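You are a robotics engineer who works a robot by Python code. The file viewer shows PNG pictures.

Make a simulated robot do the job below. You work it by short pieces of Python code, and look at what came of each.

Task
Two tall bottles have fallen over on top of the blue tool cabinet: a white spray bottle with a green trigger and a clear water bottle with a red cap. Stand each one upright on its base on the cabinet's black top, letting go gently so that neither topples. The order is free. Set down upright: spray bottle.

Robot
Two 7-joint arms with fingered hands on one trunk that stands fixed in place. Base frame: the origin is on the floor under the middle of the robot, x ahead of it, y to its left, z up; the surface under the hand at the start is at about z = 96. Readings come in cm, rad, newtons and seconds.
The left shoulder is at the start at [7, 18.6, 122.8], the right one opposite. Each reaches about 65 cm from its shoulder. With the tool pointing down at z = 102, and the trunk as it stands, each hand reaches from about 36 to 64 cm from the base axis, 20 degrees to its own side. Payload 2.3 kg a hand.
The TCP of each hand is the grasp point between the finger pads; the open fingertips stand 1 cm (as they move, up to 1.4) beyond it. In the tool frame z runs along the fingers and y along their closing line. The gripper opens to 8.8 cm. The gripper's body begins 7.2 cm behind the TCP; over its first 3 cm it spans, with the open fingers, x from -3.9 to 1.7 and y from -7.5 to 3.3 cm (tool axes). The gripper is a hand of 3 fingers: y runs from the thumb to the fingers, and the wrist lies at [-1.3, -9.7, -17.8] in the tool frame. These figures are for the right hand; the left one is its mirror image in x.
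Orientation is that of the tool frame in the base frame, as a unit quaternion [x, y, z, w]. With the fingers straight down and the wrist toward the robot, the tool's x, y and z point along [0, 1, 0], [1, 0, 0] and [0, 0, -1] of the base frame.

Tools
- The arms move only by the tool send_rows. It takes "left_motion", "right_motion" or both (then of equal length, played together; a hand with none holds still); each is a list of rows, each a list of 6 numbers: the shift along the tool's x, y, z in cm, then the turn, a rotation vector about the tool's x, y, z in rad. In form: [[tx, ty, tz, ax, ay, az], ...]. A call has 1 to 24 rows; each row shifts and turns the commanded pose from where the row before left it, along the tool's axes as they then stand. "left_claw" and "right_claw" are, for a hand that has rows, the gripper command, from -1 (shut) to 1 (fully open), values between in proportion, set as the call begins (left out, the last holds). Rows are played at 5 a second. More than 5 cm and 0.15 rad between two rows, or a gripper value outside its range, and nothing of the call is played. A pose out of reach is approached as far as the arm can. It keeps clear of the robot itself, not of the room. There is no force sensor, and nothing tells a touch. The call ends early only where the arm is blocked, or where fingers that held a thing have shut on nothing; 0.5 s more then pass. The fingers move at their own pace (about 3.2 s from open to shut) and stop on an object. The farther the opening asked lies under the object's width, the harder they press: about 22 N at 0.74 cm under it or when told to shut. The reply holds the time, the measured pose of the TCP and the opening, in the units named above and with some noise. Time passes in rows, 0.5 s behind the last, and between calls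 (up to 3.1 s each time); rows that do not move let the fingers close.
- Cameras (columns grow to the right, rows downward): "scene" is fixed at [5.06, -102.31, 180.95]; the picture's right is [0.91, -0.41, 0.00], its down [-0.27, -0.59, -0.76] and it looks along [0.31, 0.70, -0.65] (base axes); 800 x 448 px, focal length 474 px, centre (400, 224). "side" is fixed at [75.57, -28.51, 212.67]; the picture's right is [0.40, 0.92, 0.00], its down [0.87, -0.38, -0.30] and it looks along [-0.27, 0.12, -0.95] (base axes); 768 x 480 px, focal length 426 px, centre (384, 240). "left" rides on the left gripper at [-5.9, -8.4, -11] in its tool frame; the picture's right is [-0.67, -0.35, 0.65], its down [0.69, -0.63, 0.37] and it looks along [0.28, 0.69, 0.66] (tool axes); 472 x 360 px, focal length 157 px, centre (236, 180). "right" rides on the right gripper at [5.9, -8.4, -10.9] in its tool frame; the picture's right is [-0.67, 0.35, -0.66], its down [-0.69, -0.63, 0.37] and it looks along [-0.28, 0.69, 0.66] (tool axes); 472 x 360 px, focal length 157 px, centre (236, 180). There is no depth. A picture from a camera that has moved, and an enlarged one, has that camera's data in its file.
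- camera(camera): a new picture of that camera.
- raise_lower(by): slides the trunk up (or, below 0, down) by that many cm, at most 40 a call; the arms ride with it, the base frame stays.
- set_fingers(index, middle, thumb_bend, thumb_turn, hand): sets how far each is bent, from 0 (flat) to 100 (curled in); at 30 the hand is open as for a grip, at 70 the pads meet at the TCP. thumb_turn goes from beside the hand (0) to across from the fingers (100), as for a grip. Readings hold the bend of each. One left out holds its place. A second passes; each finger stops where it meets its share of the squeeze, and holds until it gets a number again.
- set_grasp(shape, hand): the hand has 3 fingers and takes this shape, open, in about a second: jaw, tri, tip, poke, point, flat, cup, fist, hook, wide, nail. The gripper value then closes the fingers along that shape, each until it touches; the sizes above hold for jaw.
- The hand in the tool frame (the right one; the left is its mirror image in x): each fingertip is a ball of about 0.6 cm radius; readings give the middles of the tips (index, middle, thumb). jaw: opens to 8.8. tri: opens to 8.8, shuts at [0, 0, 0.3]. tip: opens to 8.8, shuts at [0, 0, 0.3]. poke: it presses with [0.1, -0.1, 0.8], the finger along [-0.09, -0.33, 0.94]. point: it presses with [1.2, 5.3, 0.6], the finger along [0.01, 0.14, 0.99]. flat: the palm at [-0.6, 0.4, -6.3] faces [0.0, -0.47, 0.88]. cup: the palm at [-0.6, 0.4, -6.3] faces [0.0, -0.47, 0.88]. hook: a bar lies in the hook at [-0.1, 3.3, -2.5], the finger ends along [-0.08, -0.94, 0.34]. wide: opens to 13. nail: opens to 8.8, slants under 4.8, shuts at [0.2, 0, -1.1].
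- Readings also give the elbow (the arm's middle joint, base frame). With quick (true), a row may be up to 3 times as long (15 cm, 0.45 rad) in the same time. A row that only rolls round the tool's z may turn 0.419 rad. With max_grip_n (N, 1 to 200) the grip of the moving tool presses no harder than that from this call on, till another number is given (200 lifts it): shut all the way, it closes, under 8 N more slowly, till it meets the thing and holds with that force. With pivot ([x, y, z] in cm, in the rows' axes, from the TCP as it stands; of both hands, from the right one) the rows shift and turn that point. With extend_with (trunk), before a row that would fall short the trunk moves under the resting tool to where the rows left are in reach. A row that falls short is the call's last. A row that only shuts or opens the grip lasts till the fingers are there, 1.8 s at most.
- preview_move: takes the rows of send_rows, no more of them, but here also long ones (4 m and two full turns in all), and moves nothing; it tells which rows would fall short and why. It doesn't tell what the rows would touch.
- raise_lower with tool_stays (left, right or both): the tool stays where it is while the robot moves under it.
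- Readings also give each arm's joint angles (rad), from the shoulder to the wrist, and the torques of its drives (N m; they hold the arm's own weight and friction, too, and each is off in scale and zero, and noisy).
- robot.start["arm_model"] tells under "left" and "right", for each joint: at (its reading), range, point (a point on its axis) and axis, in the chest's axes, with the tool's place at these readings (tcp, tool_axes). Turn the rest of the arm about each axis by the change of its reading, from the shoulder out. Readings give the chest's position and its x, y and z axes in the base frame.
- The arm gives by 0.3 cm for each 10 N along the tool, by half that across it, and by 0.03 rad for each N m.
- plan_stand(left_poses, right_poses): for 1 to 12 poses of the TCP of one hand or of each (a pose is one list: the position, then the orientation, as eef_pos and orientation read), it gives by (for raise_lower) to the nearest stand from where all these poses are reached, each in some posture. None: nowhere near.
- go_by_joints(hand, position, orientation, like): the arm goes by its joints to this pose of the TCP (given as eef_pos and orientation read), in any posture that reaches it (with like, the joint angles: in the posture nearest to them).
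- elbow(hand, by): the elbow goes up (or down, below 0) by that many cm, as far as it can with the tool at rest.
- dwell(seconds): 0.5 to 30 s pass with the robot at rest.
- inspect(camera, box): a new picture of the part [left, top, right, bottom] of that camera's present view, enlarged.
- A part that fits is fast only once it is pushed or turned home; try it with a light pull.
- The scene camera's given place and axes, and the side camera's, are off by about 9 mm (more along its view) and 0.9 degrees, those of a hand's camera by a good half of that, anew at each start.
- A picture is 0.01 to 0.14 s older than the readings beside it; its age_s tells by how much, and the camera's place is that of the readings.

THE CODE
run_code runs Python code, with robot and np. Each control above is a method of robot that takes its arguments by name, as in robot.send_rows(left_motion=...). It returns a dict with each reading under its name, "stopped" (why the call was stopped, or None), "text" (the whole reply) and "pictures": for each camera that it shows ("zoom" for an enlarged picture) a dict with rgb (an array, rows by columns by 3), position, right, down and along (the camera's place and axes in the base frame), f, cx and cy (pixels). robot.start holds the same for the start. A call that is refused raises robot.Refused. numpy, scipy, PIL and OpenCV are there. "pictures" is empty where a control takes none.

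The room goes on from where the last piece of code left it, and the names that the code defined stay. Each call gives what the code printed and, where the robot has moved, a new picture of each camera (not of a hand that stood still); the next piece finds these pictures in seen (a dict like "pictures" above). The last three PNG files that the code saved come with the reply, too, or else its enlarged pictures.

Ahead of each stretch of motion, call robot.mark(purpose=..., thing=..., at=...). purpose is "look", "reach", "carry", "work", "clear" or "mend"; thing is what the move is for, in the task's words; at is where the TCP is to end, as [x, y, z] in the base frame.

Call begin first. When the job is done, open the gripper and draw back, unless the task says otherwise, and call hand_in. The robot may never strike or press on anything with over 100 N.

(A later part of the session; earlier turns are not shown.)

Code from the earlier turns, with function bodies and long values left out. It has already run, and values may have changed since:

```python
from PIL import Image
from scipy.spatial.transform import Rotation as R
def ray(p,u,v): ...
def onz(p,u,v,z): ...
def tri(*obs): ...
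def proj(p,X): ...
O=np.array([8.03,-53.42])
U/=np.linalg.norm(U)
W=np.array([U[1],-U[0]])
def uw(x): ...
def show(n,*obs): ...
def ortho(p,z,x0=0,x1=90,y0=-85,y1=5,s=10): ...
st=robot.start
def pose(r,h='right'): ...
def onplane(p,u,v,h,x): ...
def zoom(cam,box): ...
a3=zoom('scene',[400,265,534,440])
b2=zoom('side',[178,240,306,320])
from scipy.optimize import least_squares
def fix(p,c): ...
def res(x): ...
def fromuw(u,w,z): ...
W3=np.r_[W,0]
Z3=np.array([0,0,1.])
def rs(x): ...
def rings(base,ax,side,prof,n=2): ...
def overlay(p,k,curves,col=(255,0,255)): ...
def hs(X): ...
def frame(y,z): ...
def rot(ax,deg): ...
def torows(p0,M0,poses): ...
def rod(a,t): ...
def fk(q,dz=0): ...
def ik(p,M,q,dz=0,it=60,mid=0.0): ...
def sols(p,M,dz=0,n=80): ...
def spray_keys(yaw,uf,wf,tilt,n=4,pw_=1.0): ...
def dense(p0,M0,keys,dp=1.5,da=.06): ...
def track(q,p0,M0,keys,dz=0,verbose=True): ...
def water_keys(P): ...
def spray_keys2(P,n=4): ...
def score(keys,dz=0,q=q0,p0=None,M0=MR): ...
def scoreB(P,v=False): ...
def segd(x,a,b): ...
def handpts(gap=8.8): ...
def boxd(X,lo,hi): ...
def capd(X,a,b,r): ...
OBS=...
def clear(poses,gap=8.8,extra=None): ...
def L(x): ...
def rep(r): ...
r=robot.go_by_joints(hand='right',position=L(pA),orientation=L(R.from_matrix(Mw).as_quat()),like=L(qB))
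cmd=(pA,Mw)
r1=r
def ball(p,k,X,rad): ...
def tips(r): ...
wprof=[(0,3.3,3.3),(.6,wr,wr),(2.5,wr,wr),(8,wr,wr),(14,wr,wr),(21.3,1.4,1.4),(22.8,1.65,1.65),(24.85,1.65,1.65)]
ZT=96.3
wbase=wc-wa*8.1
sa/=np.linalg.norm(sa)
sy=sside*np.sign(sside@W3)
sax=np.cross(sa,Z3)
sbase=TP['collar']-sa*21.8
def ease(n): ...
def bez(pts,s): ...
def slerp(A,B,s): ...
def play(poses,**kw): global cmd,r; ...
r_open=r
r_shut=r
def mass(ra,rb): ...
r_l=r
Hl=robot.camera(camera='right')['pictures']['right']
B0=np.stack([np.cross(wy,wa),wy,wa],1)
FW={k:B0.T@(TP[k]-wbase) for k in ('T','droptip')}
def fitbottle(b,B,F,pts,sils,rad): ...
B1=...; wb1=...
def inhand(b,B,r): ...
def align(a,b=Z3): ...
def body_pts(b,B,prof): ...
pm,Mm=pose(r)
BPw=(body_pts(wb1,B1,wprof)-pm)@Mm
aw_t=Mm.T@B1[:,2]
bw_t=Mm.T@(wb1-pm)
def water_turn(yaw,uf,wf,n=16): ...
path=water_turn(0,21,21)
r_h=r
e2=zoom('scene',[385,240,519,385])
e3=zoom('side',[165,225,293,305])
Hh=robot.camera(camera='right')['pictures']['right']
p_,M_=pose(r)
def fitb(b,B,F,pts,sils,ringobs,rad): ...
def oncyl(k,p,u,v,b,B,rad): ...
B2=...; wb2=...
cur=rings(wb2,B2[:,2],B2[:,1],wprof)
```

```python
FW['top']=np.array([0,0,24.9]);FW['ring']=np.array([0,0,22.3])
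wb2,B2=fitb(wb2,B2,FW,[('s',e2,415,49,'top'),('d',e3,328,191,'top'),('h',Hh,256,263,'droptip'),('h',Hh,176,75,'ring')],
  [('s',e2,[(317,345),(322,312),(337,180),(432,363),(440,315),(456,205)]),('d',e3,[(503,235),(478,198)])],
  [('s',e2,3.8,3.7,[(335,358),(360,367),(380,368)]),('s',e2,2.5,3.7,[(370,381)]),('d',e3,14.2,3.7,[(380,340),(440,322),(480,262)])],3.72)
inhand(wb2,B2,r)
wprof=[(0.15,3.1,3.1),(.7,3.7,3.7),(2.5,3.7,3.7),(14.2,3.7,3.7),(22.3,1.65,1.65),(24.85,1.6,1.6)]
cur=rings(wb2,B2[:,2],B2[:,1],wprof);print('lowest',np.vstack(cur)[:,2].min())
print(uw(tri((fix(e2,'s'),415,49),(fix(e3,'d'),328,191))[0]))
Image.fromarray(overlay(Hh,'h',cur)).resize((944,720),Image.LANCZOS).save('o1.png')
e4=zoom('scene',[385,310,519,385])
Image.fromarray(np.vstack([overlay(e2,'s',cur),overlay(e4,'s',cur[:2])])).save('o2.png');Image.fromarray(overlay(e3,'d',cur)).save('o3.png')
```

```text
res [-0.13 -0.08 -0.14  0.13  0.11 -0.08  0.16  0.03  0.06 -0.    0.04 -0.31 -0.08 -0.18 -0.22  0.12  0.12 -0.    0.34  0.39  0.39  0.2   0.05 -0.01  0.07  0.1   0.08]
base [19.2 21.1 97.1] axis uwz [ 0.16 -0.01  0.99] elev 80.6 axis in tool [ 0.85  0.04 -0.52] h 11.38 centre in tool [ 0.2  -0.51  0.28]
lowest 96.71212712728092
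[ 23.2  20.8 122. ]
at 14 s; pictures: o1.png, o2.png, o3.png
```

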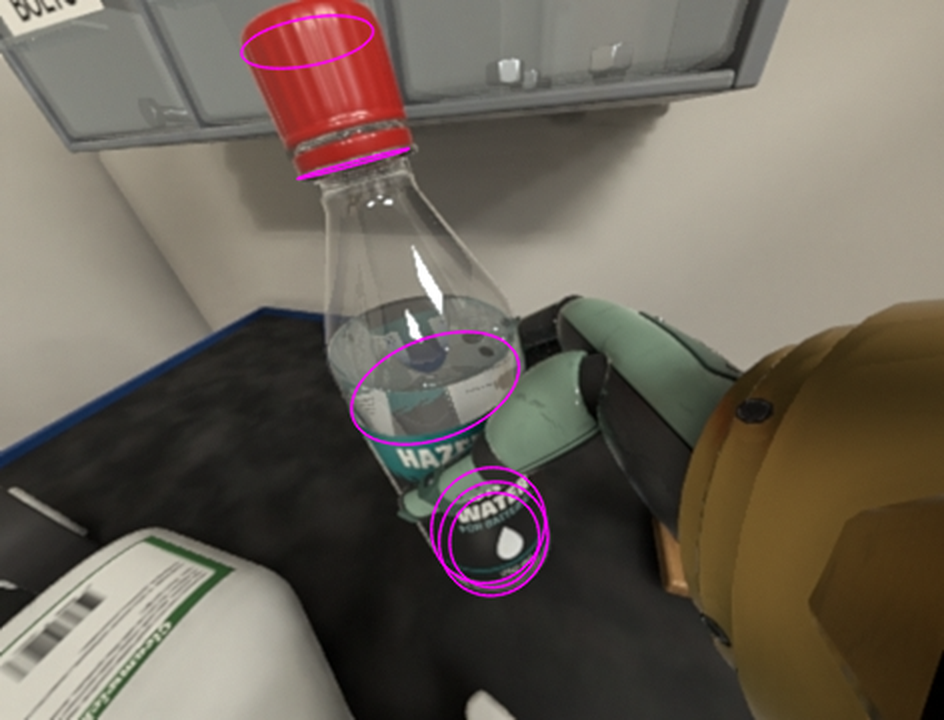

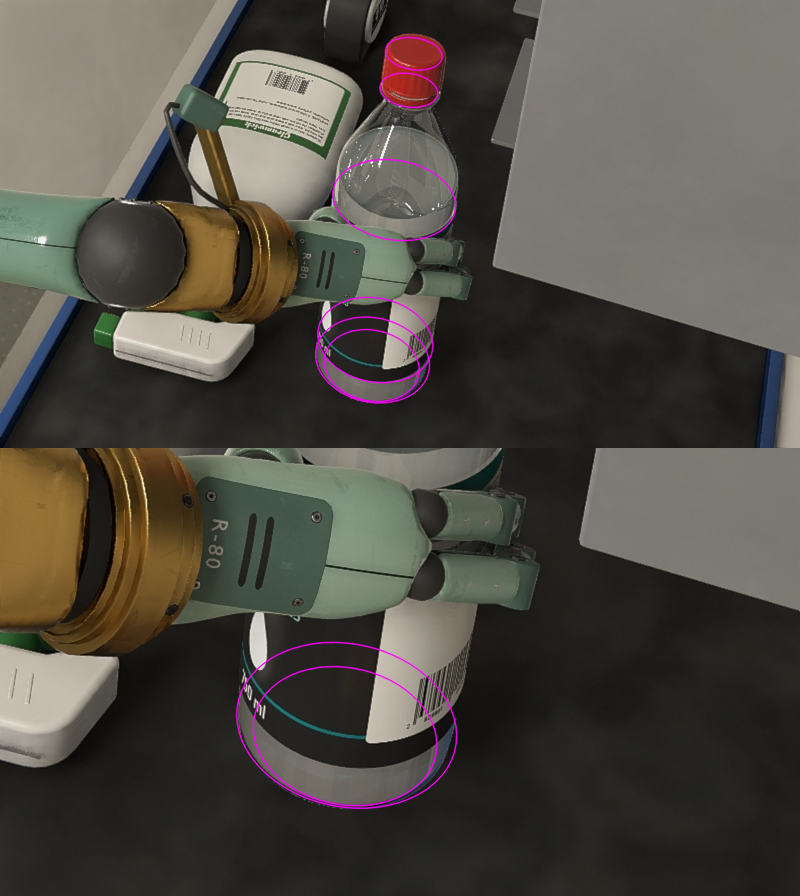

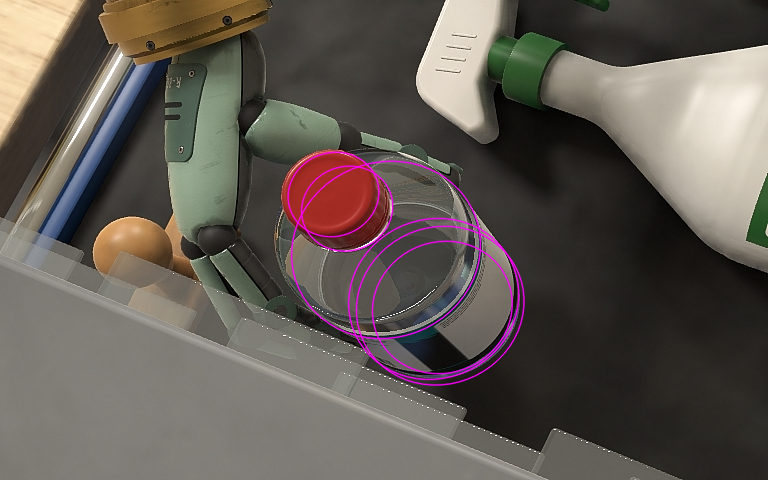

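```python
def gfeat(r):
    t,M,pts,axs=fk(np.array(r['right_joint angles']))
    def J(X,n): return np.r_[np.cross(axs[:n],X-pts[:n])[:,2]/100*9.81,np.zeros(7-n)]
    return np.stack([J(pts[3],3),J(pts[5],5),J(t+M@[-1,-4.5,-11],7)],1),J(t,7)
free=[st,r1,r_open]
def load(r):
    A=np.vstack([gfeat(x)[0] for x in free]);y=np.concatenate([x['right_joint torques'] for x in free]);m=np.linalg.lstsq(A,y,rcond=None)[0]
    G,J=gfeat(r);d=np.array(r['right_joint torques'])-G@m;w=np.array([1,1,1,1,2,2,2.])
    print('load',round((J*w)@(d*w)/((J*w)@(J*w)),2),'J',J,'d',d)
for x_ in (st,r1,r_open,r_shut,r_l,r_h): load(x_)
```

```text
load -0.01 J [ 1.71 -1.88 -0.46 -1.96  0.95  0.1   0.08] d [ 0.04 -0.02 -0.    0.06 -0.03 -0.02  0.04]
load -0.02 J [ 3.39 -2.2   1.68 -1.57 -0.97 -0.03 -0.03] d [-0.1  -0.04 -0.11 -0.02  0.05  0.01  0.06]
load 0.01 J [ 3.31 -1.75  1.22 -1.85 -0.79 -0.16 -0.03] d [ 0.16  0.16  0.   -0.13  0.07  0.05 -0.  ]
load 0.04 J [ 3.31 -1.75  1.23 -1.86 -0.79 -0.16 -0.03] d [ 0.29 -0.15 -0.29  0.12 -0.05 -0.05  0.05]
load 0.66 J [ 3.31 -2.12  1.53 -1.7  -0.87 -0.06 -0.03] d [ 2.34 -1.35  0.75 -0.94 -0.68 -0.15 -0.02]
load 0.73 J [ 2.99 -2.93  3.43  1.14  1.24  1.    0.28] d [ 2.19 -2.65  2.14  0.52  0.92  0.69  0.28]
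at 14 s; pictures: none, as the robot has not moved
```

```python
pm,Mm=pose(r);aw_t=Mm.T@B2[:,2];bw_t=Mm.T@(wb2-pm);Bw_t=Mm.T@B2
p0,M0=cmd;rv=align(Mm@aw_t);print(np.degrees(rv))
n=8;path=[]
for i in range(1,n+1):
    a=min(1,i/5);a=a*a*(3-2*a);b=np.clip((i-2)/6,0,1);b=b*b*(3-2*b)
    path.append((p0-Z3*.9*b,R.from_rotvec(rv*a).as_matrix()@M0))
print(robot.preview_move(right_motion=torows(*cmd,path))['text'].split('\n')[0],clear(path))
robot.mark(purpose='carry',thing='water bottle',at=L(path[-1][0]))
play(path);load(r)
def look_w():
    global e2,e3,Hh
    e2=zoom('scene',[385,240,519,385]);e3=zoom('side',[165,225,293,305]);Hh=robot.camera(camera='right')['pictures']['right']
    cur=rings(wb3,B3[:,2],B3[:,1],wprof)
    Image.fromarray(np.hstack([Hh['rgb'],overlay(Hh,'h',cur)])).resize((1888,720),Image.LANCZOS).save('o1.png')
    Image.fromarray(np.vstack([e2['rgb'],overlay(e2,'s',cur)])).save('o2.png');Image.fromarray(np.vstack([e3['rgb'],overlay(e3,'d',cur)])).save('o3.png')
p_,M_=pose(r);wb3=p_+M_@bw_t;B3=M_@Bw_t;print(uw(wb3));look_w()
```

```text
[ 7.17 -6.03  0.  ]
every row is in reach {'wall': 4.6, 'top': 9.5, 'stamp': 5.6, 'tape': 25.1, 'water': 3.4, 'spray': 5.7}
max step 0.22 0.048
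t 16.2 stop None pos [ 37.96 -54.14 107.31] uw [ 20.8  21.5 107.3] err [ 0.16 -0.02 -0.06] [ 0.    0.14 -0.1 ] gap 6.62 [45.0, 45.0, 33.0, 99.0] [[0.41, 3.35, 0.34], [-0.93, 3.28, 0.34], [-0.06, -4.4, 0.33]]
  q [2.642, 1.927, 0.73, 1.0, -0.904, -0.85, -0.021] tau [4.02, -8.54, 4.65, 1.48, 1.49, 0.53, 0.23] elb [5.48, -40.34, 116.31] chest [0.48, -0.43, 122.78]
load 0.69 J [ 2.98 -3.03  3.37  1.14  1.5   0.54  0.29] d [ 2.32 -2.38  1.89  0.49  1.08  0.32  0.23]
[21.2 21.  95.9]
at 16 s; pictures: scene, right, side, o1.png, o2.png, o3.png
```

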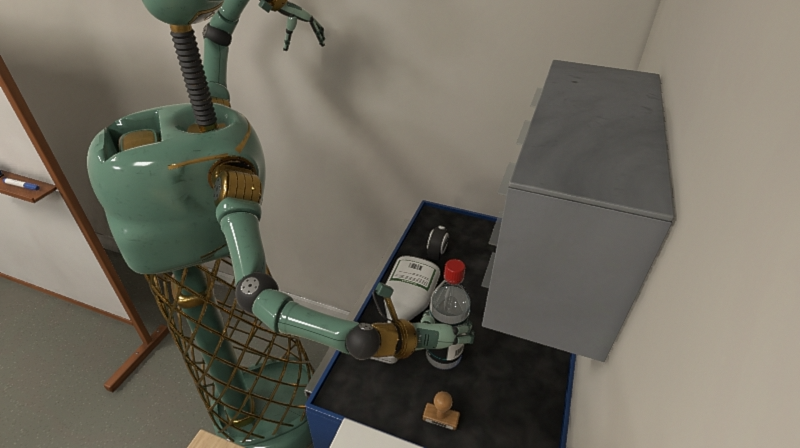

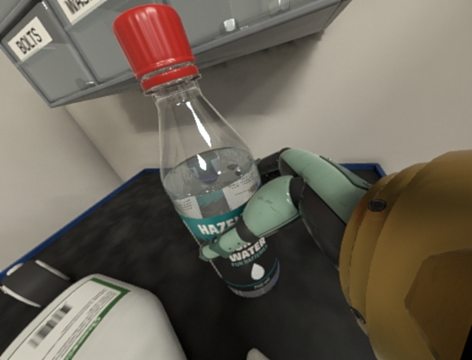

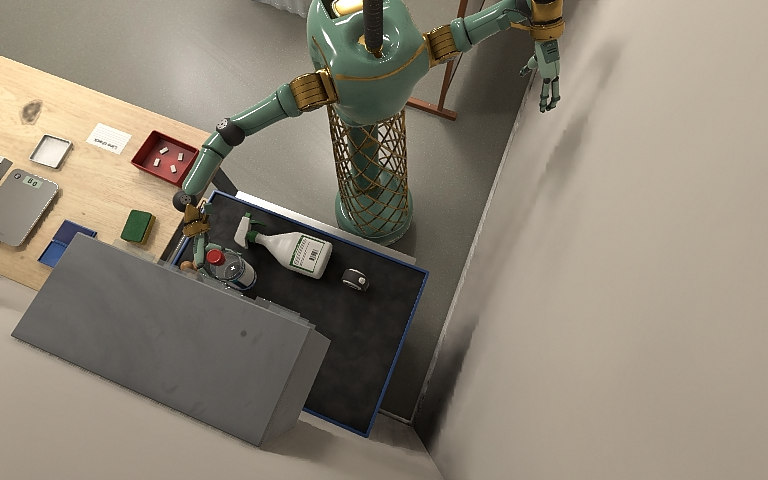

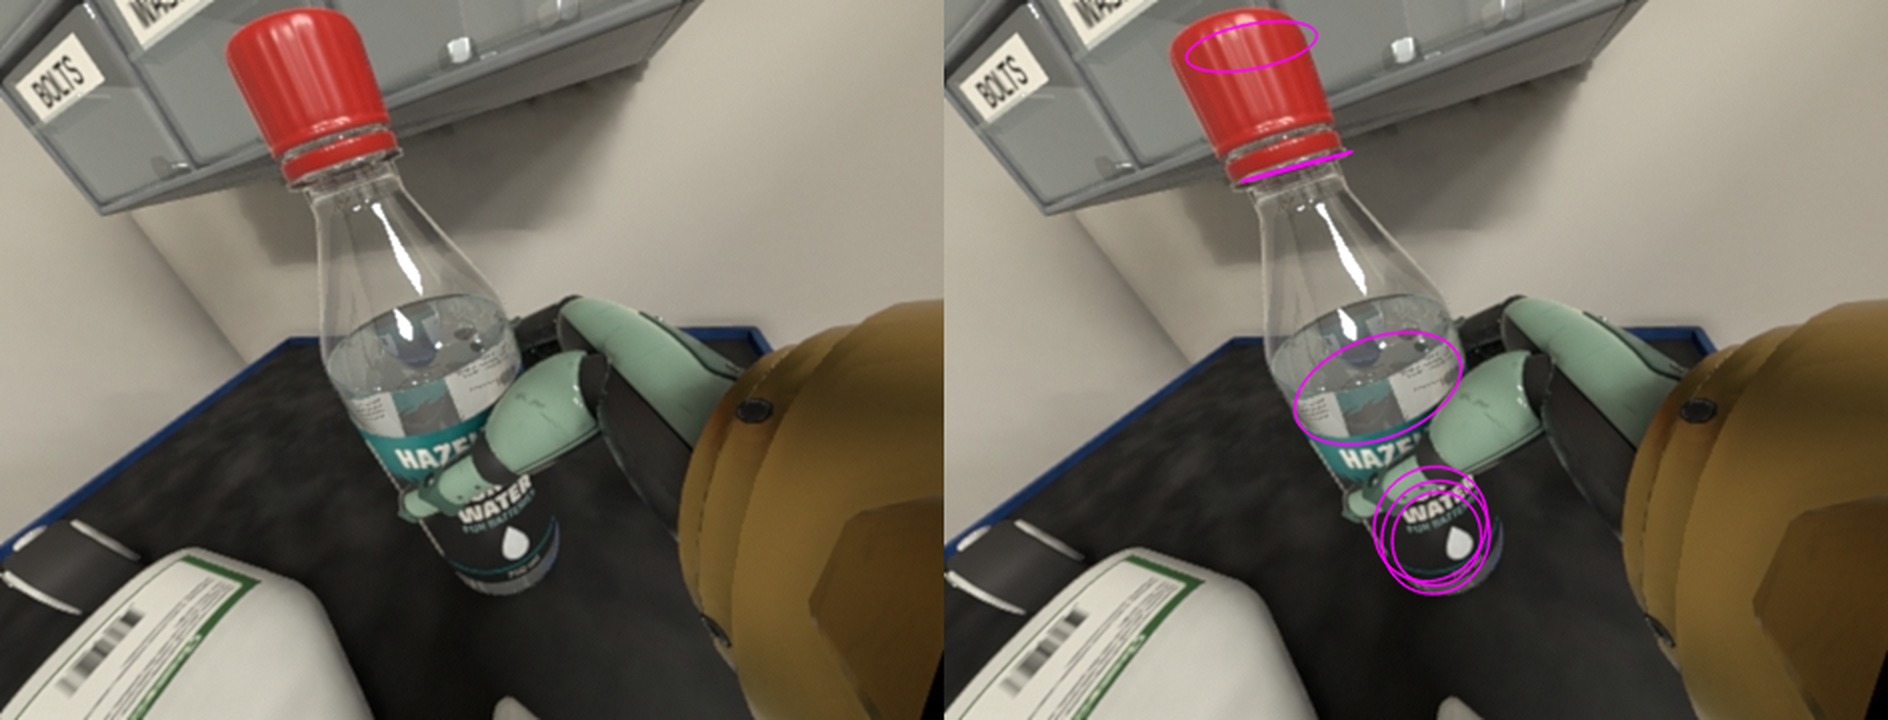

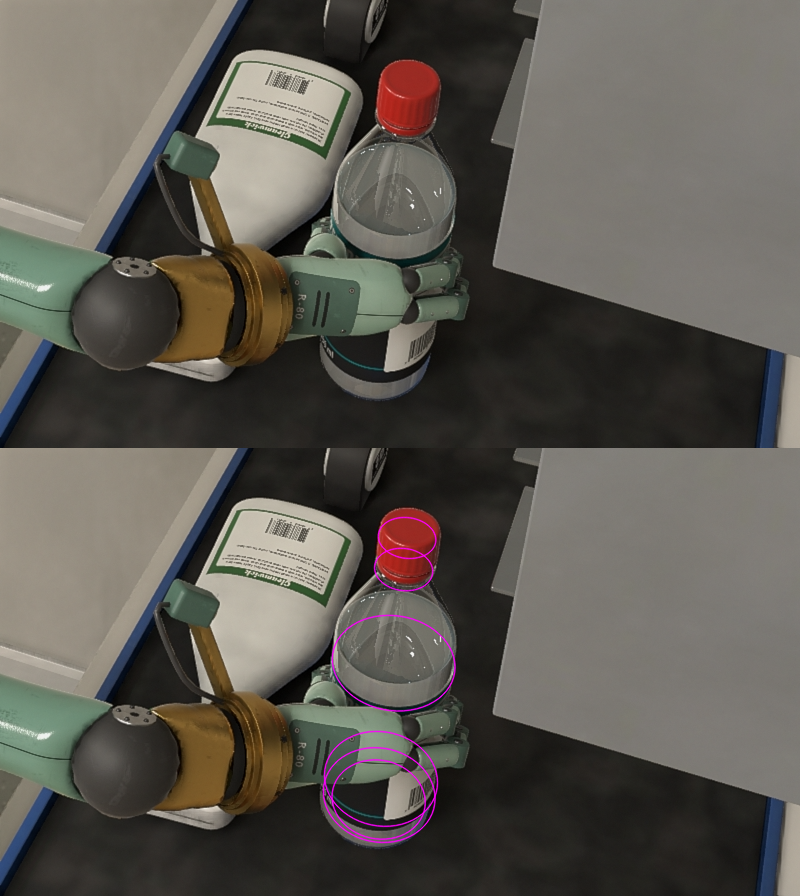

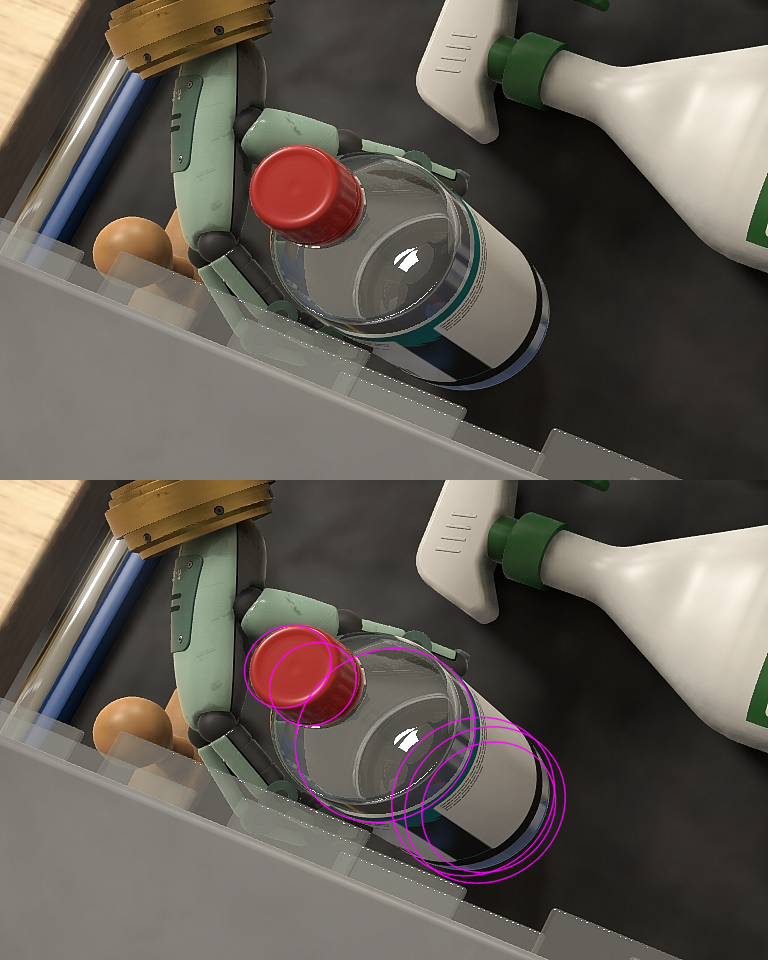

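```python
print(uw(tri((fix(e2,'s'),409,78),(fix(e3,'d'),296,186))[0]))
wb3,B3=fitb(wb3,B3,FW,[('s',e2,409,78,'top'),('d',e3,296,186,'top'),('h',Hh,256,263,'droptip'),('h',Hh,169.5,77,'ring')],
  [('s',e2,[(320,345),(333,200),(432,358),(456,210)]),('d',e3,[(520,246),(485,207)])],
  [('s',e2,3.8,3.7,[(340,361),(362,369),(382,370)]),('s',e2,2.5,3.7,[(372,382)]),('d',e3,14.2,3.7,[(380,340),(440,322),(478,255)])],3.72)
inhand(wb3,B3,r)
cur=rings(wb3,B3[:,2],B3[:,1],wprof);print('lowest',np.vstack(cur)[:,2].min())
print(robot.camera(camera='side').keys())
e4=zoom('scene',[415,340,485,380]);e5=zoom('right',[200,245,300,320]);e6=zoom('side',[215,260,279,300])
```

```text
[ 21.6  21.  121.2]
res [-0.05 -0.06 -0.08  0.12  0.07 -0.07  0.05  0.01  0.02  0.02  0.1  -0.22 -0.17 -0.14  0.09  0.04  0.09  0.32  0.27  0.13  0.01 -0.01  0.02  0.19  0.14]
base [20.4 20.9 96.1] axis uwz [0.05 0.   1.  ] elev 87.0 axis in tool [ 0.88  0.04 -0.47] h 11.22 centre in tool [ 0.09 -0.6   0.11]
lowest 96.0879704192103
dict_keys(['stopped', 'text', 'taken', 'pictures'])
at 16 s; pictures: 095_zoom.png, 096_zoom.png, 097_zoom.png
```

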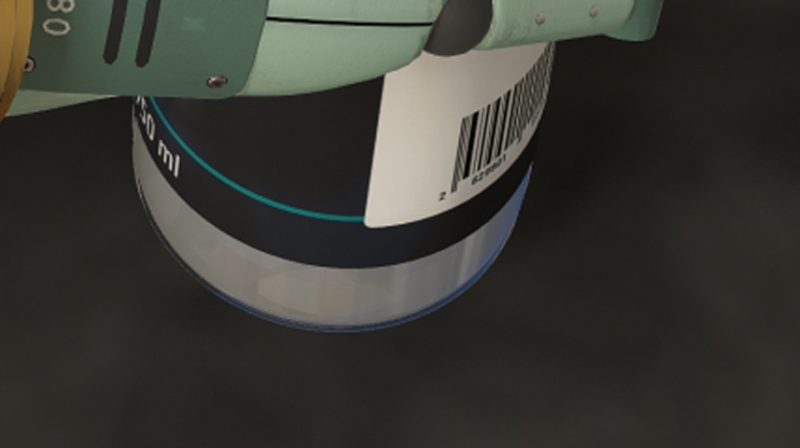

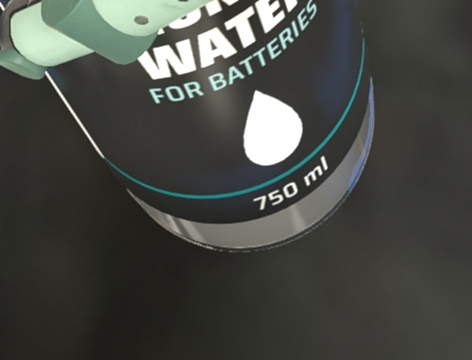

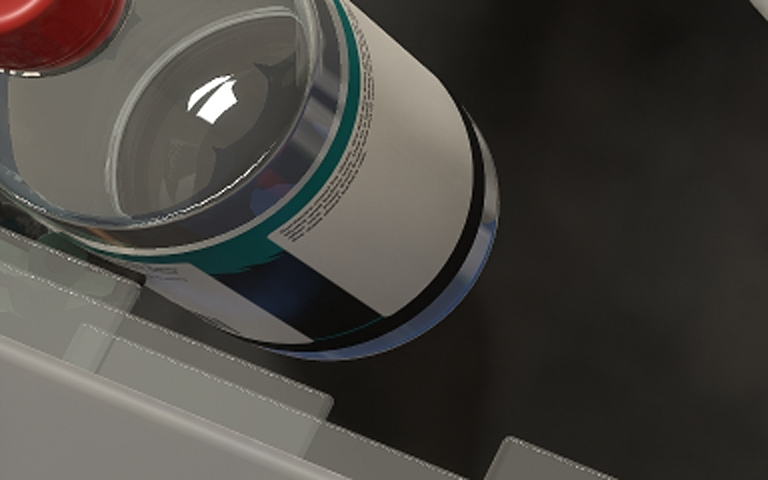

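```python
pm,Mm=pose(r);bw_t=Mm.T@(wb3-pm);Bw_t=Mm.T@B3
p0,M0=cmd;rv=align(B3[:,2]);path=[]
for s_ in ease(4):
    Q=R.from_rotvec(rv*s_).as_matrix();path.append((wb3+Q@(p0-wb3)-Z3*.35*s_,Q@M0))
robot.mark(purpose='carry',thing='water bottle',at=L(path[-1][0]))
play(path);load(r)
p_,M_=pose(r);wb3=p_+M_@bw_t;B3=M_@Bw_t;print(uw(wb3));look_w()
```

```text
max step 0.24 0.018
t 17.5 stop None pos [ 37.41 -54.55 107.  ] uw [ 20.1  21.4 107. ] err [ 0.05 -0.02 -0.02] [-0.06  0.16 -0.07] gap 6.62 [45.0, 45.0, 33.0, 99.0] [[0.41, 3.35, 0.34], [-0.93, 3.28, 0.34], [-0.06, -4.4, 0.33]]
  q [2.656, 1.911, 0.656, 0.913, -0.731, -0.869, -0.134] tau [3.73, -8.65, 4.59, 1.22, 1.53, 0.26, 0.29] elb [5.7, -40.65, 116.6] chest [0.48, -0.44, 122.74]
load 0.67 J [ 2.94 -3.09  3.32  1.07  1.59  0.29  0.3 ] d [ 2.06 -2.38  1.91  0.34  1.08  0.13  0.29]
[20.3 20.9 95.8]
at 17 s; pictures: scene, right, side, o1.png, o2.png, o3.png
```

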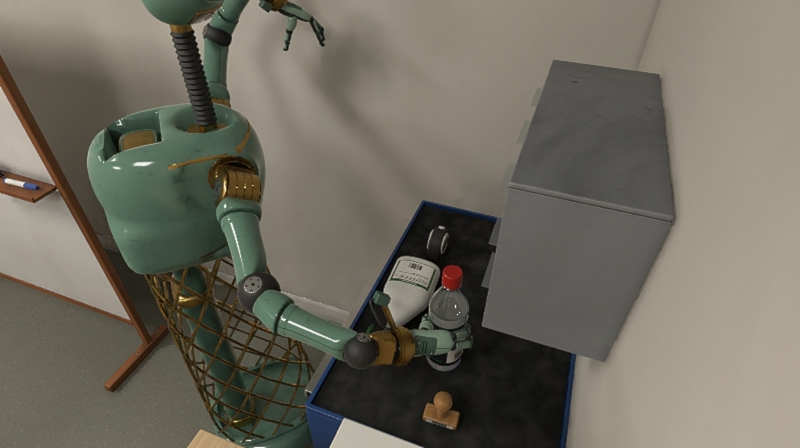

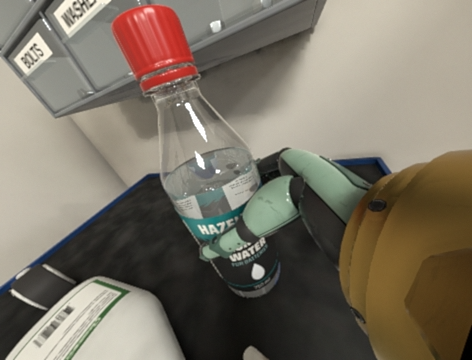

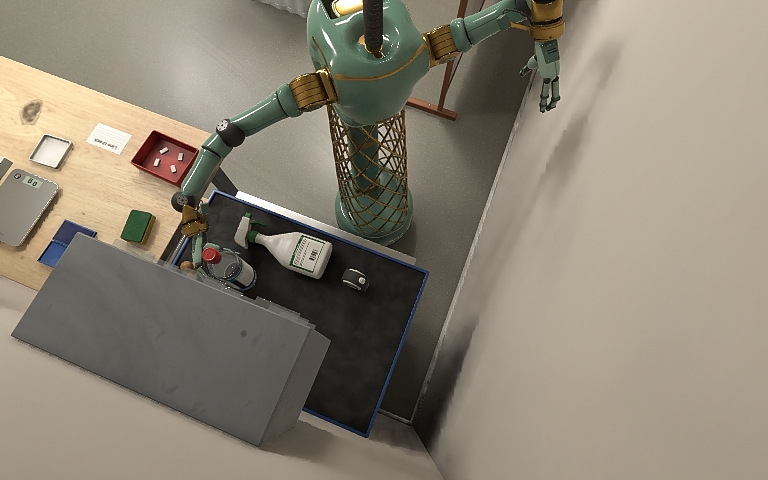

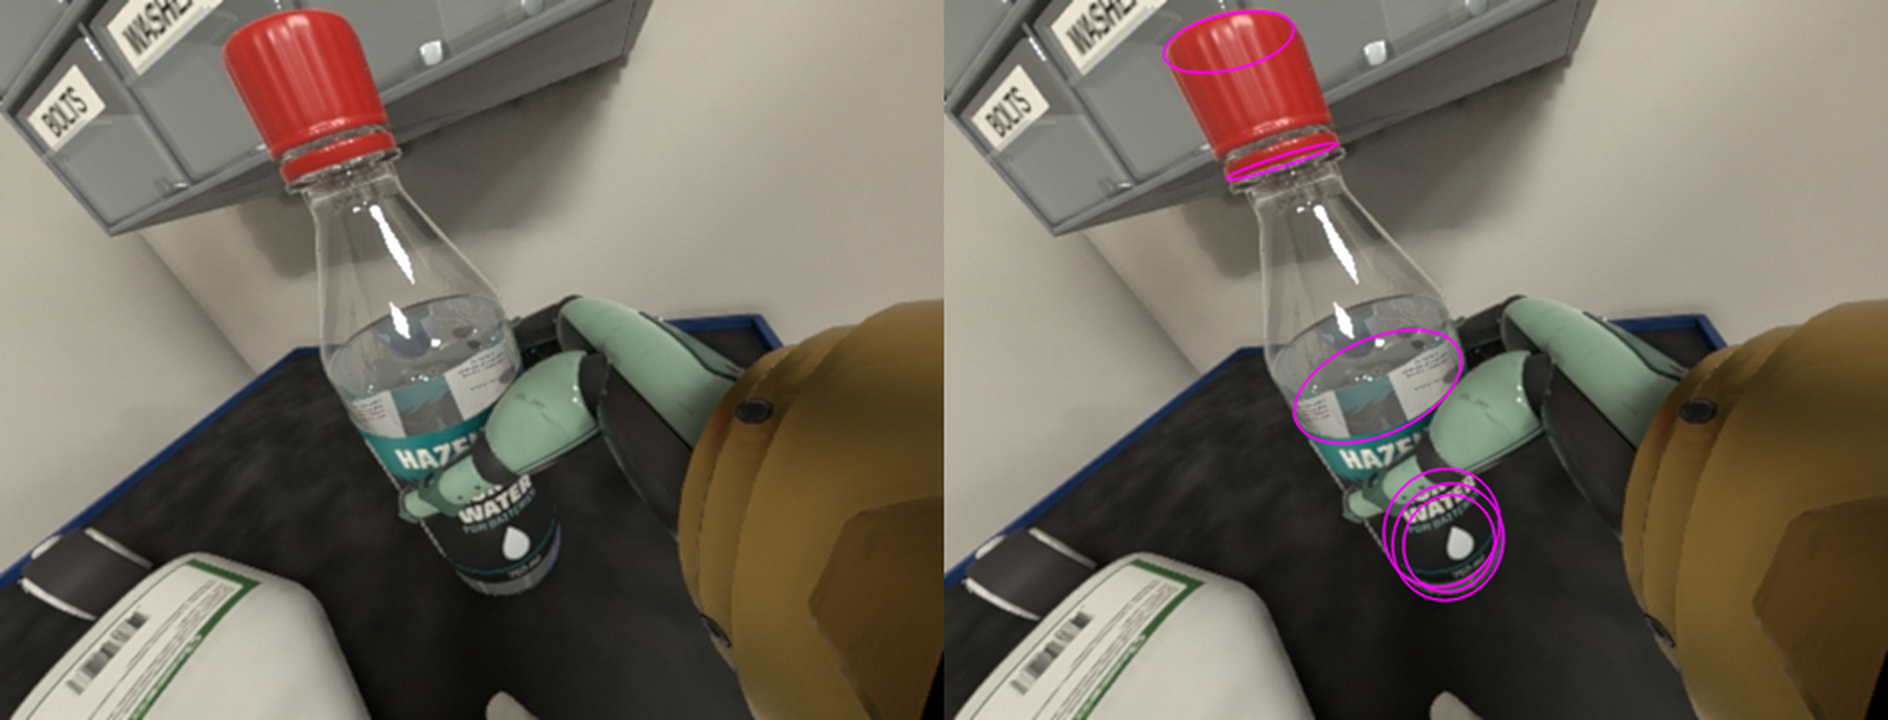

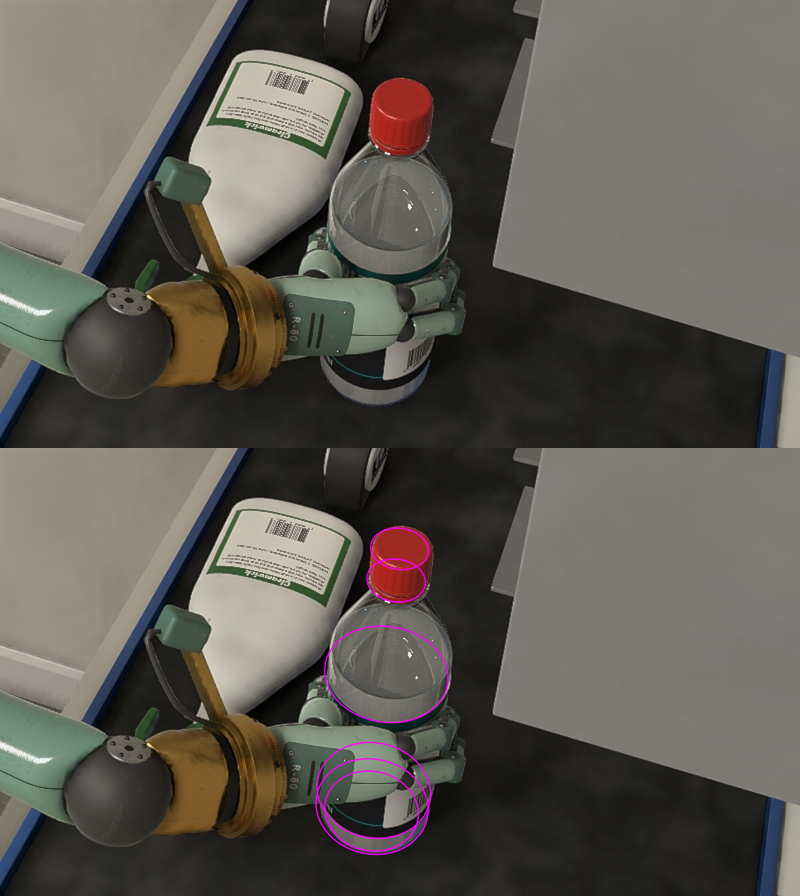

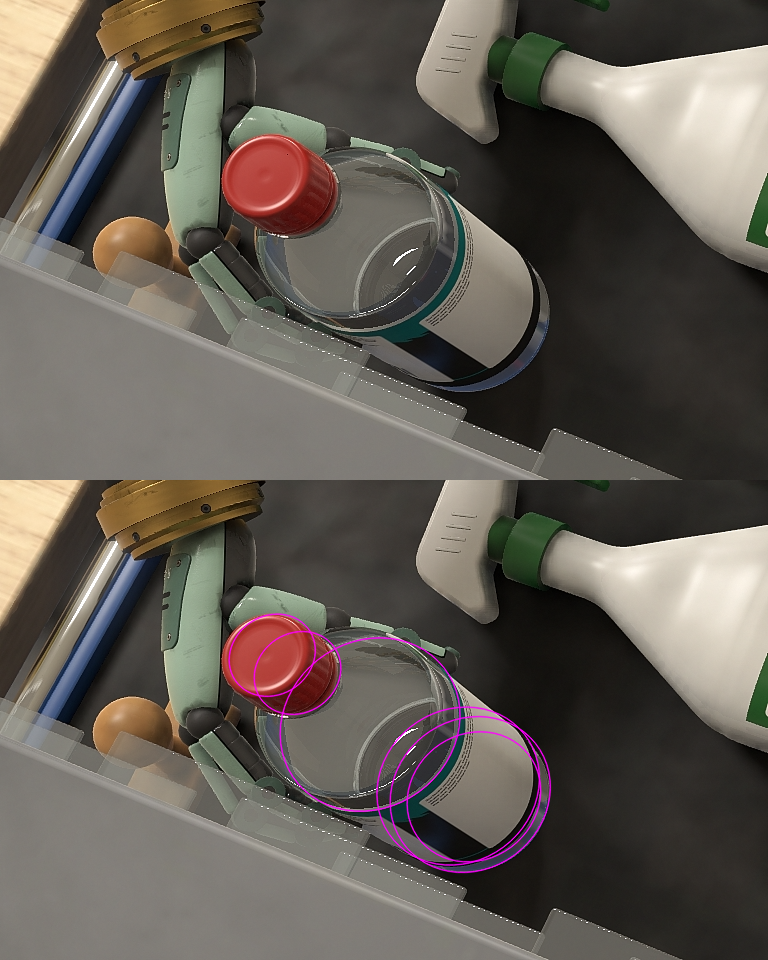

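```python
p0,M0=cmd
robot.mark(purpose='carry',thing='water bottle',at=L(p0-Z3*.4))
play([(p0-Z3*.4*s_,M0) for s_ in (.4,.8,1)]);load(r)
p_,M_=pose(r);wb3=p_+M_@bw_t;B3=M_@Bw_t;print(uw(wb3));look_w()
```

```text
max step 0.16 0.0
t 18.6 stop None pos [ 37.4  -54.4  106.93] uw [ 20.2  21.3 106.9] err [0.04 0.13 0.31] [-0.1   0.09  0.06] gap 6.61 [45.0, 45.0, 34.0, 98.0] [[0.52, 3.31, 0.27], [-0.93, 3.28, 0.34], [-0.04, -4.41, 0.2]]
  q [2.653, 1.901, 0.621, 0.902, -0.684, -0.859, -0.164] tau [2.19, -7.41, 2.86, 0.85, 0.8, -0.02, 0.1] elb [5.76, -40.55, 116.46] chest [0.3, -0.36, 122.83]
load 0.19 J [ 2.95 -3.08  3.32  1.01  1.58  0.24  0.3 ] d [ 0.5  -1.14  0.18  0.04  0.35 -0.13  0.1 ]
[20.4 20.8 95.7]
at 19 s; pictures: scene, side, o1.png, o2.png, o3.png
```

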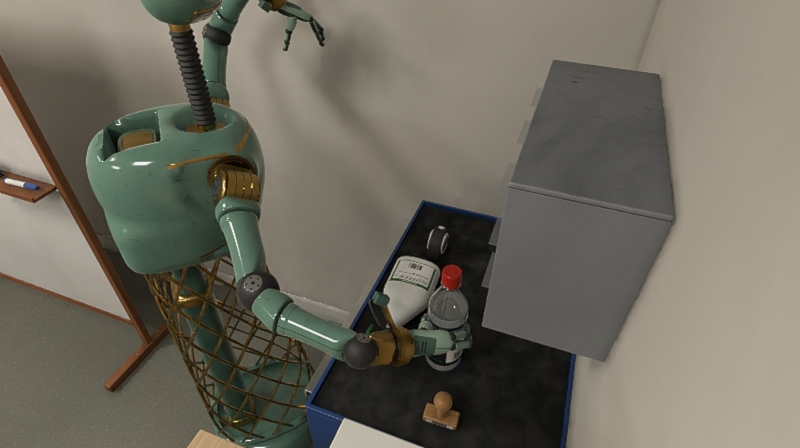

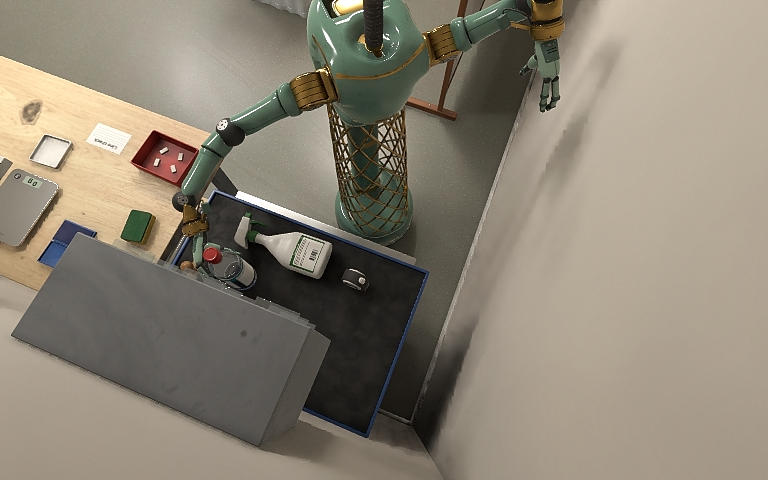

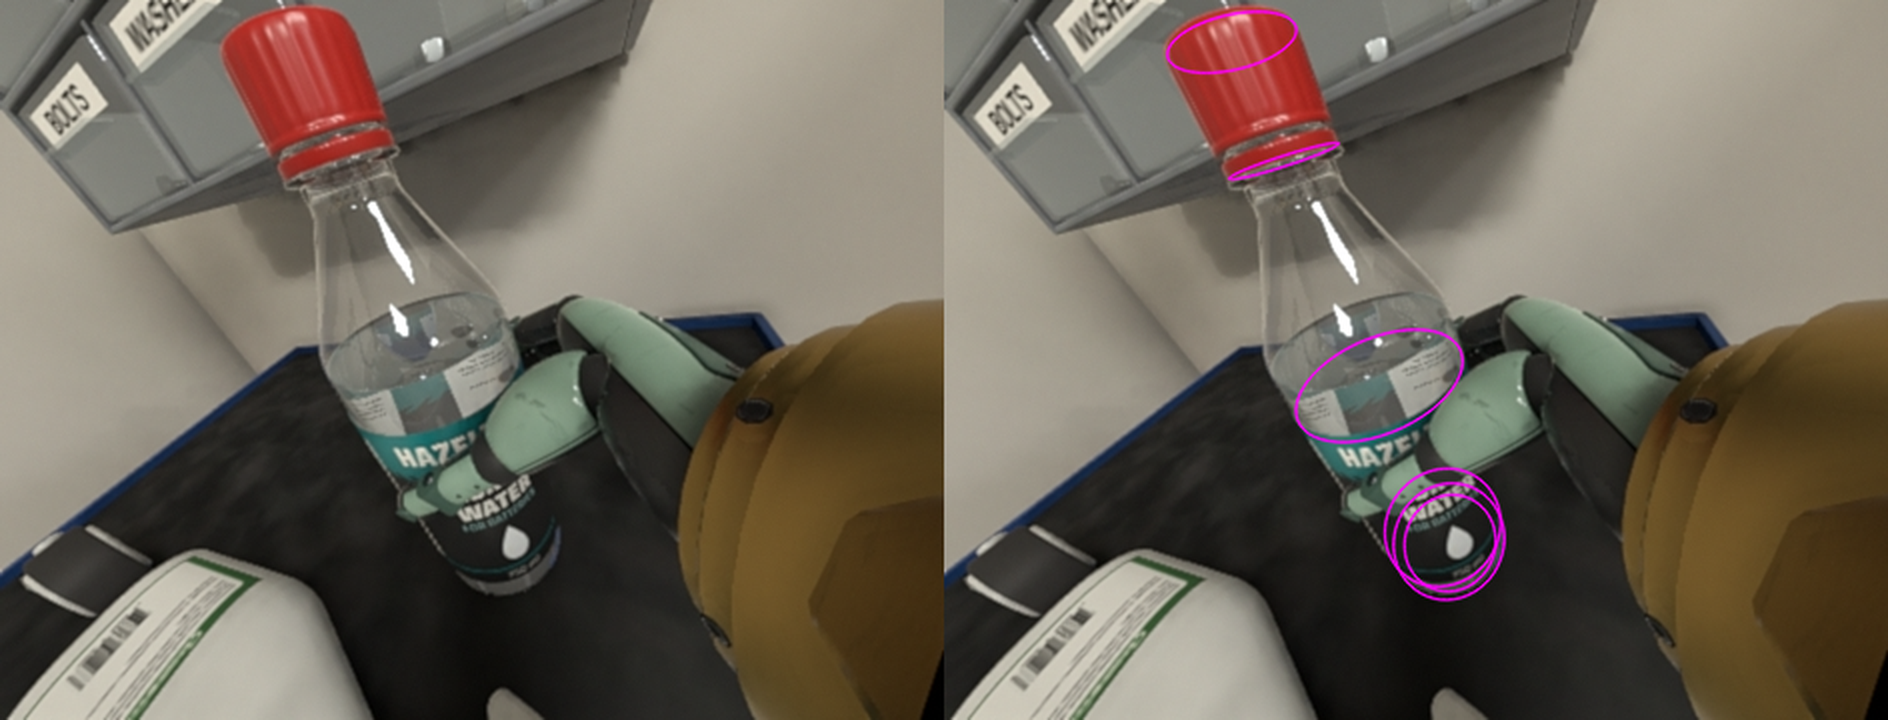

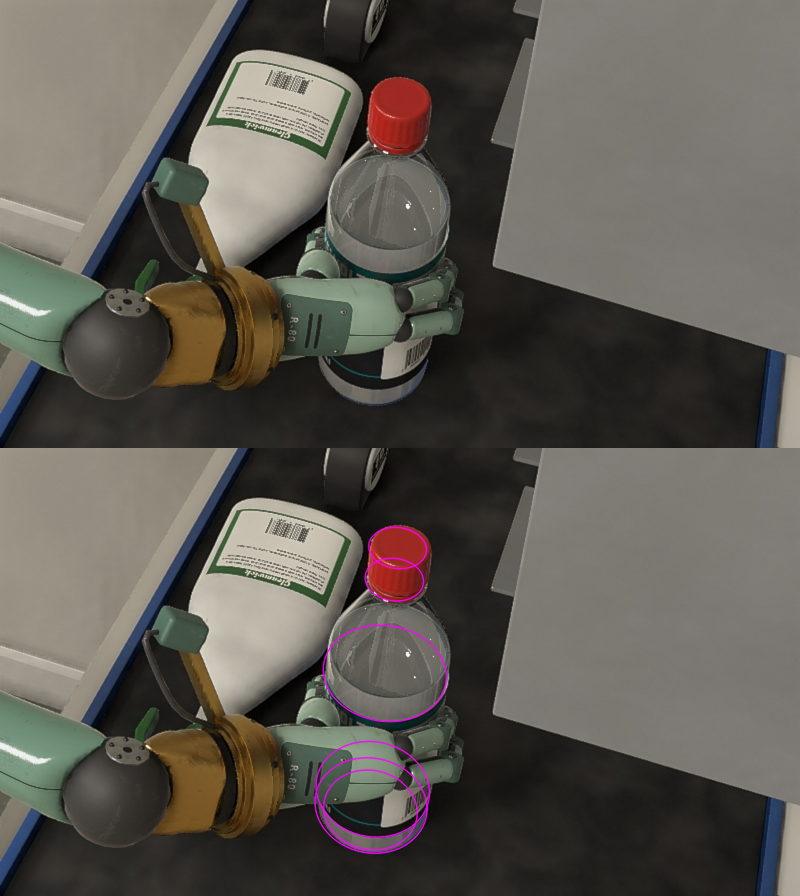

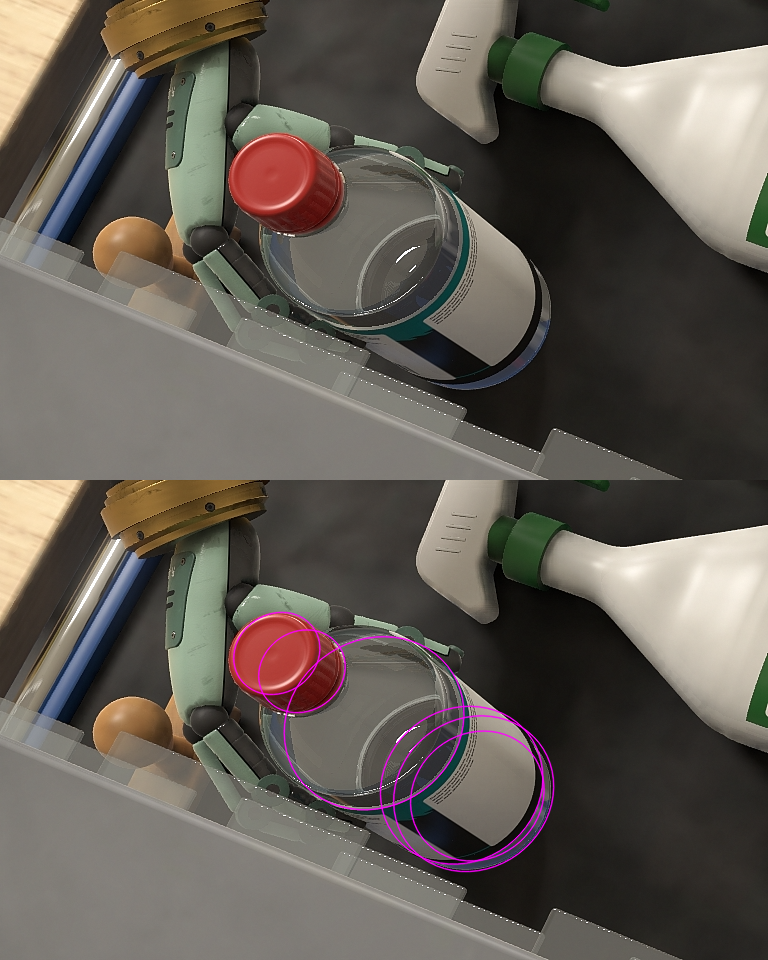

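```python
wst=np.r_[wb3[:2],ZT]
OBS['water']=lambda X:np.minimum(capd(X,wst,wst+Z3*17,3.8),capd(X,wst,wst+Z3*23.5,1.8))
ts=np.radians(18);Ms=frame(sy,-Z3*np.cos(ts)-sa*np.sin(ts));hS=18.9;ps=sbase+sa*hS+Ms[:,2]*.15
p0,M0=cmd
back=[(p0+M0@np.array([0,-.45*min(1,s_*7/2.0),-7*s_]),M0) for s_ in ease(7)]
print('back',[clear([x_])['water'] for x_ in back],clear(back))
def to_spray(c,n=11):
    pre=ps-Ms[:,2]*5
    return [(bez([c[0],c[0]-W3*8+Z3*.5,pre-Ms[:,2]*5,pre],s_),slerp(c[1],Ms,s_)) for s_ in ease(n)]
go=to_spray(back[-1]);print('go',clear(go),clear(go,4.6),clear([(ps,Ms)],4.6))
BS0=np.stack([np.cross(sy,sa),sy,sa],1)
sprof=[(0,4.6,2.3,2.5),(.7,5.25,2.8,2.5),(5,5.25,2.8,2.5),(10.3,5.25,2.8,2.5),(18.2,1.4,1.4),(21,1.75,1.75),(22.6,1.75,1.75),(26.8,1.3,1.3)]
headp=np.array([sbase+sa*h+sy*y+Z3*z for h in (22.3,26.8) for y in (-6,4.2) for z in (-1.3,1.3)])
BPs=(np.vstack([body_pts(sbase,BS0,sprof),headp])-ps)@Ms
def sm(x): x=np.clip(x,0,1);return x*x*(3-2*x)
def spray_path(p0,M0,yaw,uf,wf,n=24,y0=.4,t1=.8,lift=1.3):
    out=[];low0=(p0+BPs@M0.T)[:,2].min();u0,w0,_=np.r_[(p0[:2]-O)@U,(p0[:2]-O)@W,0]
    for i in range(1,n+1):
        t=i/n;th=90*sm(t/t1);ya=sm((t-y0)/(1-y0))
        M=rot(Z3,yaw*ya)@rot(sax,th)@M0
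        p=fromuw(u0+(uf-u0)*(1-np.cos(np.radians(th))),w0+(wf-w0)*ya,low0+lift*sm((th-55)/33)-(BPs@M.T)[:,2].min())
        out.append((p,M))
    return out
for yaw,uf,wf in [(0,36,10),(20,36,12),(45,37,15),(60,37,15),(75,37,15),(90,37,15),(110,37,15)]:
    sp_=spray_path(ps,Ms,yaw,uf,wf);pf,Mf=sp_[-1]
    keys=[back[-1],go[4],go[-1],(ps,Ms)]+sp_[3::2]+[(pf-Z3,Mf@rot([0,1,0],8)),(pf-Z3,Mf@rot([0,1,0],-8)),(pf-Z3,Mf),(pf-Z3-Mf[:,2]*7,Mf)]
    print(yaw,robot.preview_move(right_motion=torows(*cmd,keys))['text'].split('\n')[0][:140],round(score(keys,0,np.array(r['right_joint angles']),*cmd),2))
    print('    ',clear(sp_,2.8),clear(sp_,extra=(BPs,0)),np.linalg.norm(np.array(torows(ps,Ms,sp_))[:,3:],axis=1).max().round(3))
```

```text
back [-0.3, 0.2, 0.8, 1.6, 2.4, 3.0, 3.3] {'wall': 5.6, 'top': 8.9, 'stamp': 4.2, 'tape': 25.8, 'water': -0.3, 'spray': 5.1}
go {'wall': 5.7, 'top': 6.0, 'stamp': 5.2, 'tape': 24.8, 'water': 0.4, 'spray': 1.5} {'wall': 5.7, 'top': 6.0, 'stamp': 5.1, 'tape': 24.8, 'water': 1.2, 'spray': 1.4} {'wall': 17.1, 'top': 1.3, 'stamp': 11.6, 'tape': 23.2, 'water': 2.2, 'spray': -0.8}
0 every row is in reach 0.0
     {'wall': 10.7, 'top': 1.5, 'stamp': 11.8, 'tape': 11.5, 'water': 2.4, 'spray': -0.8} {'wall': 11.4, 'top': 0.0, 'stamp': 8.5, 'tape': 5.2, 'water': 3.2, 'spray': 0.0} 0.123
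20 every row is in reach 0.0
     {'wall': 10.0, 'top': 1.5, 'stamp': 11.8, 'tape': 12.3, 'water': 2.4, 'spray': -0.8} {'wall': 9.3, 'top': 0.0, 'stamp': 8.5, 'tape': 5.2, 'water': 3.2, 'spray': 0.0} 0.123
45 every row is in reach 0.0
     {'wall': 8.2, 'top': 1.5, 'stamp': 11.8, 'tape': 13.0, 'water': 2.4, 'spray': -0.8} {'wall': 6.9, 'top': 0.0, 'stamp': 8.5, 'tape': 5.0, 'water': 3.2, 'spray': 0.0} 0.124
60 every row is in reach 0.0
     {'wall': 8.7, 'top': 1.5, 'stamp': 11.8, 'tape': 13.9, 'water': 2.4, 'spray': -0.8} {'wall': 7.6, 'top': 0.0, 'stamp': 8.5, 'tape': 5.0, 'water': 3.2, 'spray': 0.0} 0.134
75 right hand would fall short: row 17, 19 (row 17: joint 5 at its end (1 is at the shoulder); short by 0.0 cm and 0.157 rad; the last pose is  -1
     {'wall': 9.1, 'top': 1.5, 'stamp': 11.8, 'tape': 13.9, 'water': 2.4, 'spray': -0.8} {'wall': 8.6, 'top': 0.0, 'stamp': 8.5, 'tape': 4.7, 'water': 3.2, 'spray': 0.0} 0.152
90 right hand would fall short: row 19 (row 19: joint 4 at its end (1 is at the shoulder); short by 0.4 cm and 0.0 rad; the last pose is in rea 0.0
     {'wall': 9.6, 'top': 1.5, 'stamp': 11.8, 'tape': 14.0, 'water': 2.4, 'spray': -0.8} {'wall': 9.0, 'top': 0.0, 'stamp': 8.5, 'tape': 4.3, 'water': 3.2, 'spray': 0.0} 0.175
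110 every row is in reach 0.0
     {'wall': 9.3, 'top': 1.5, 'stamp': 11.8, 'tape': 14.1, 'water': 2.4, 'spray': -0.8} {'wall': 7.2, 'top': 0.0, 'stamp': 8.5, 'tape': 4.1, 'water': 3.2, 'spray': 0.0} 0.208
at 19 s; pictures: scene, side
```

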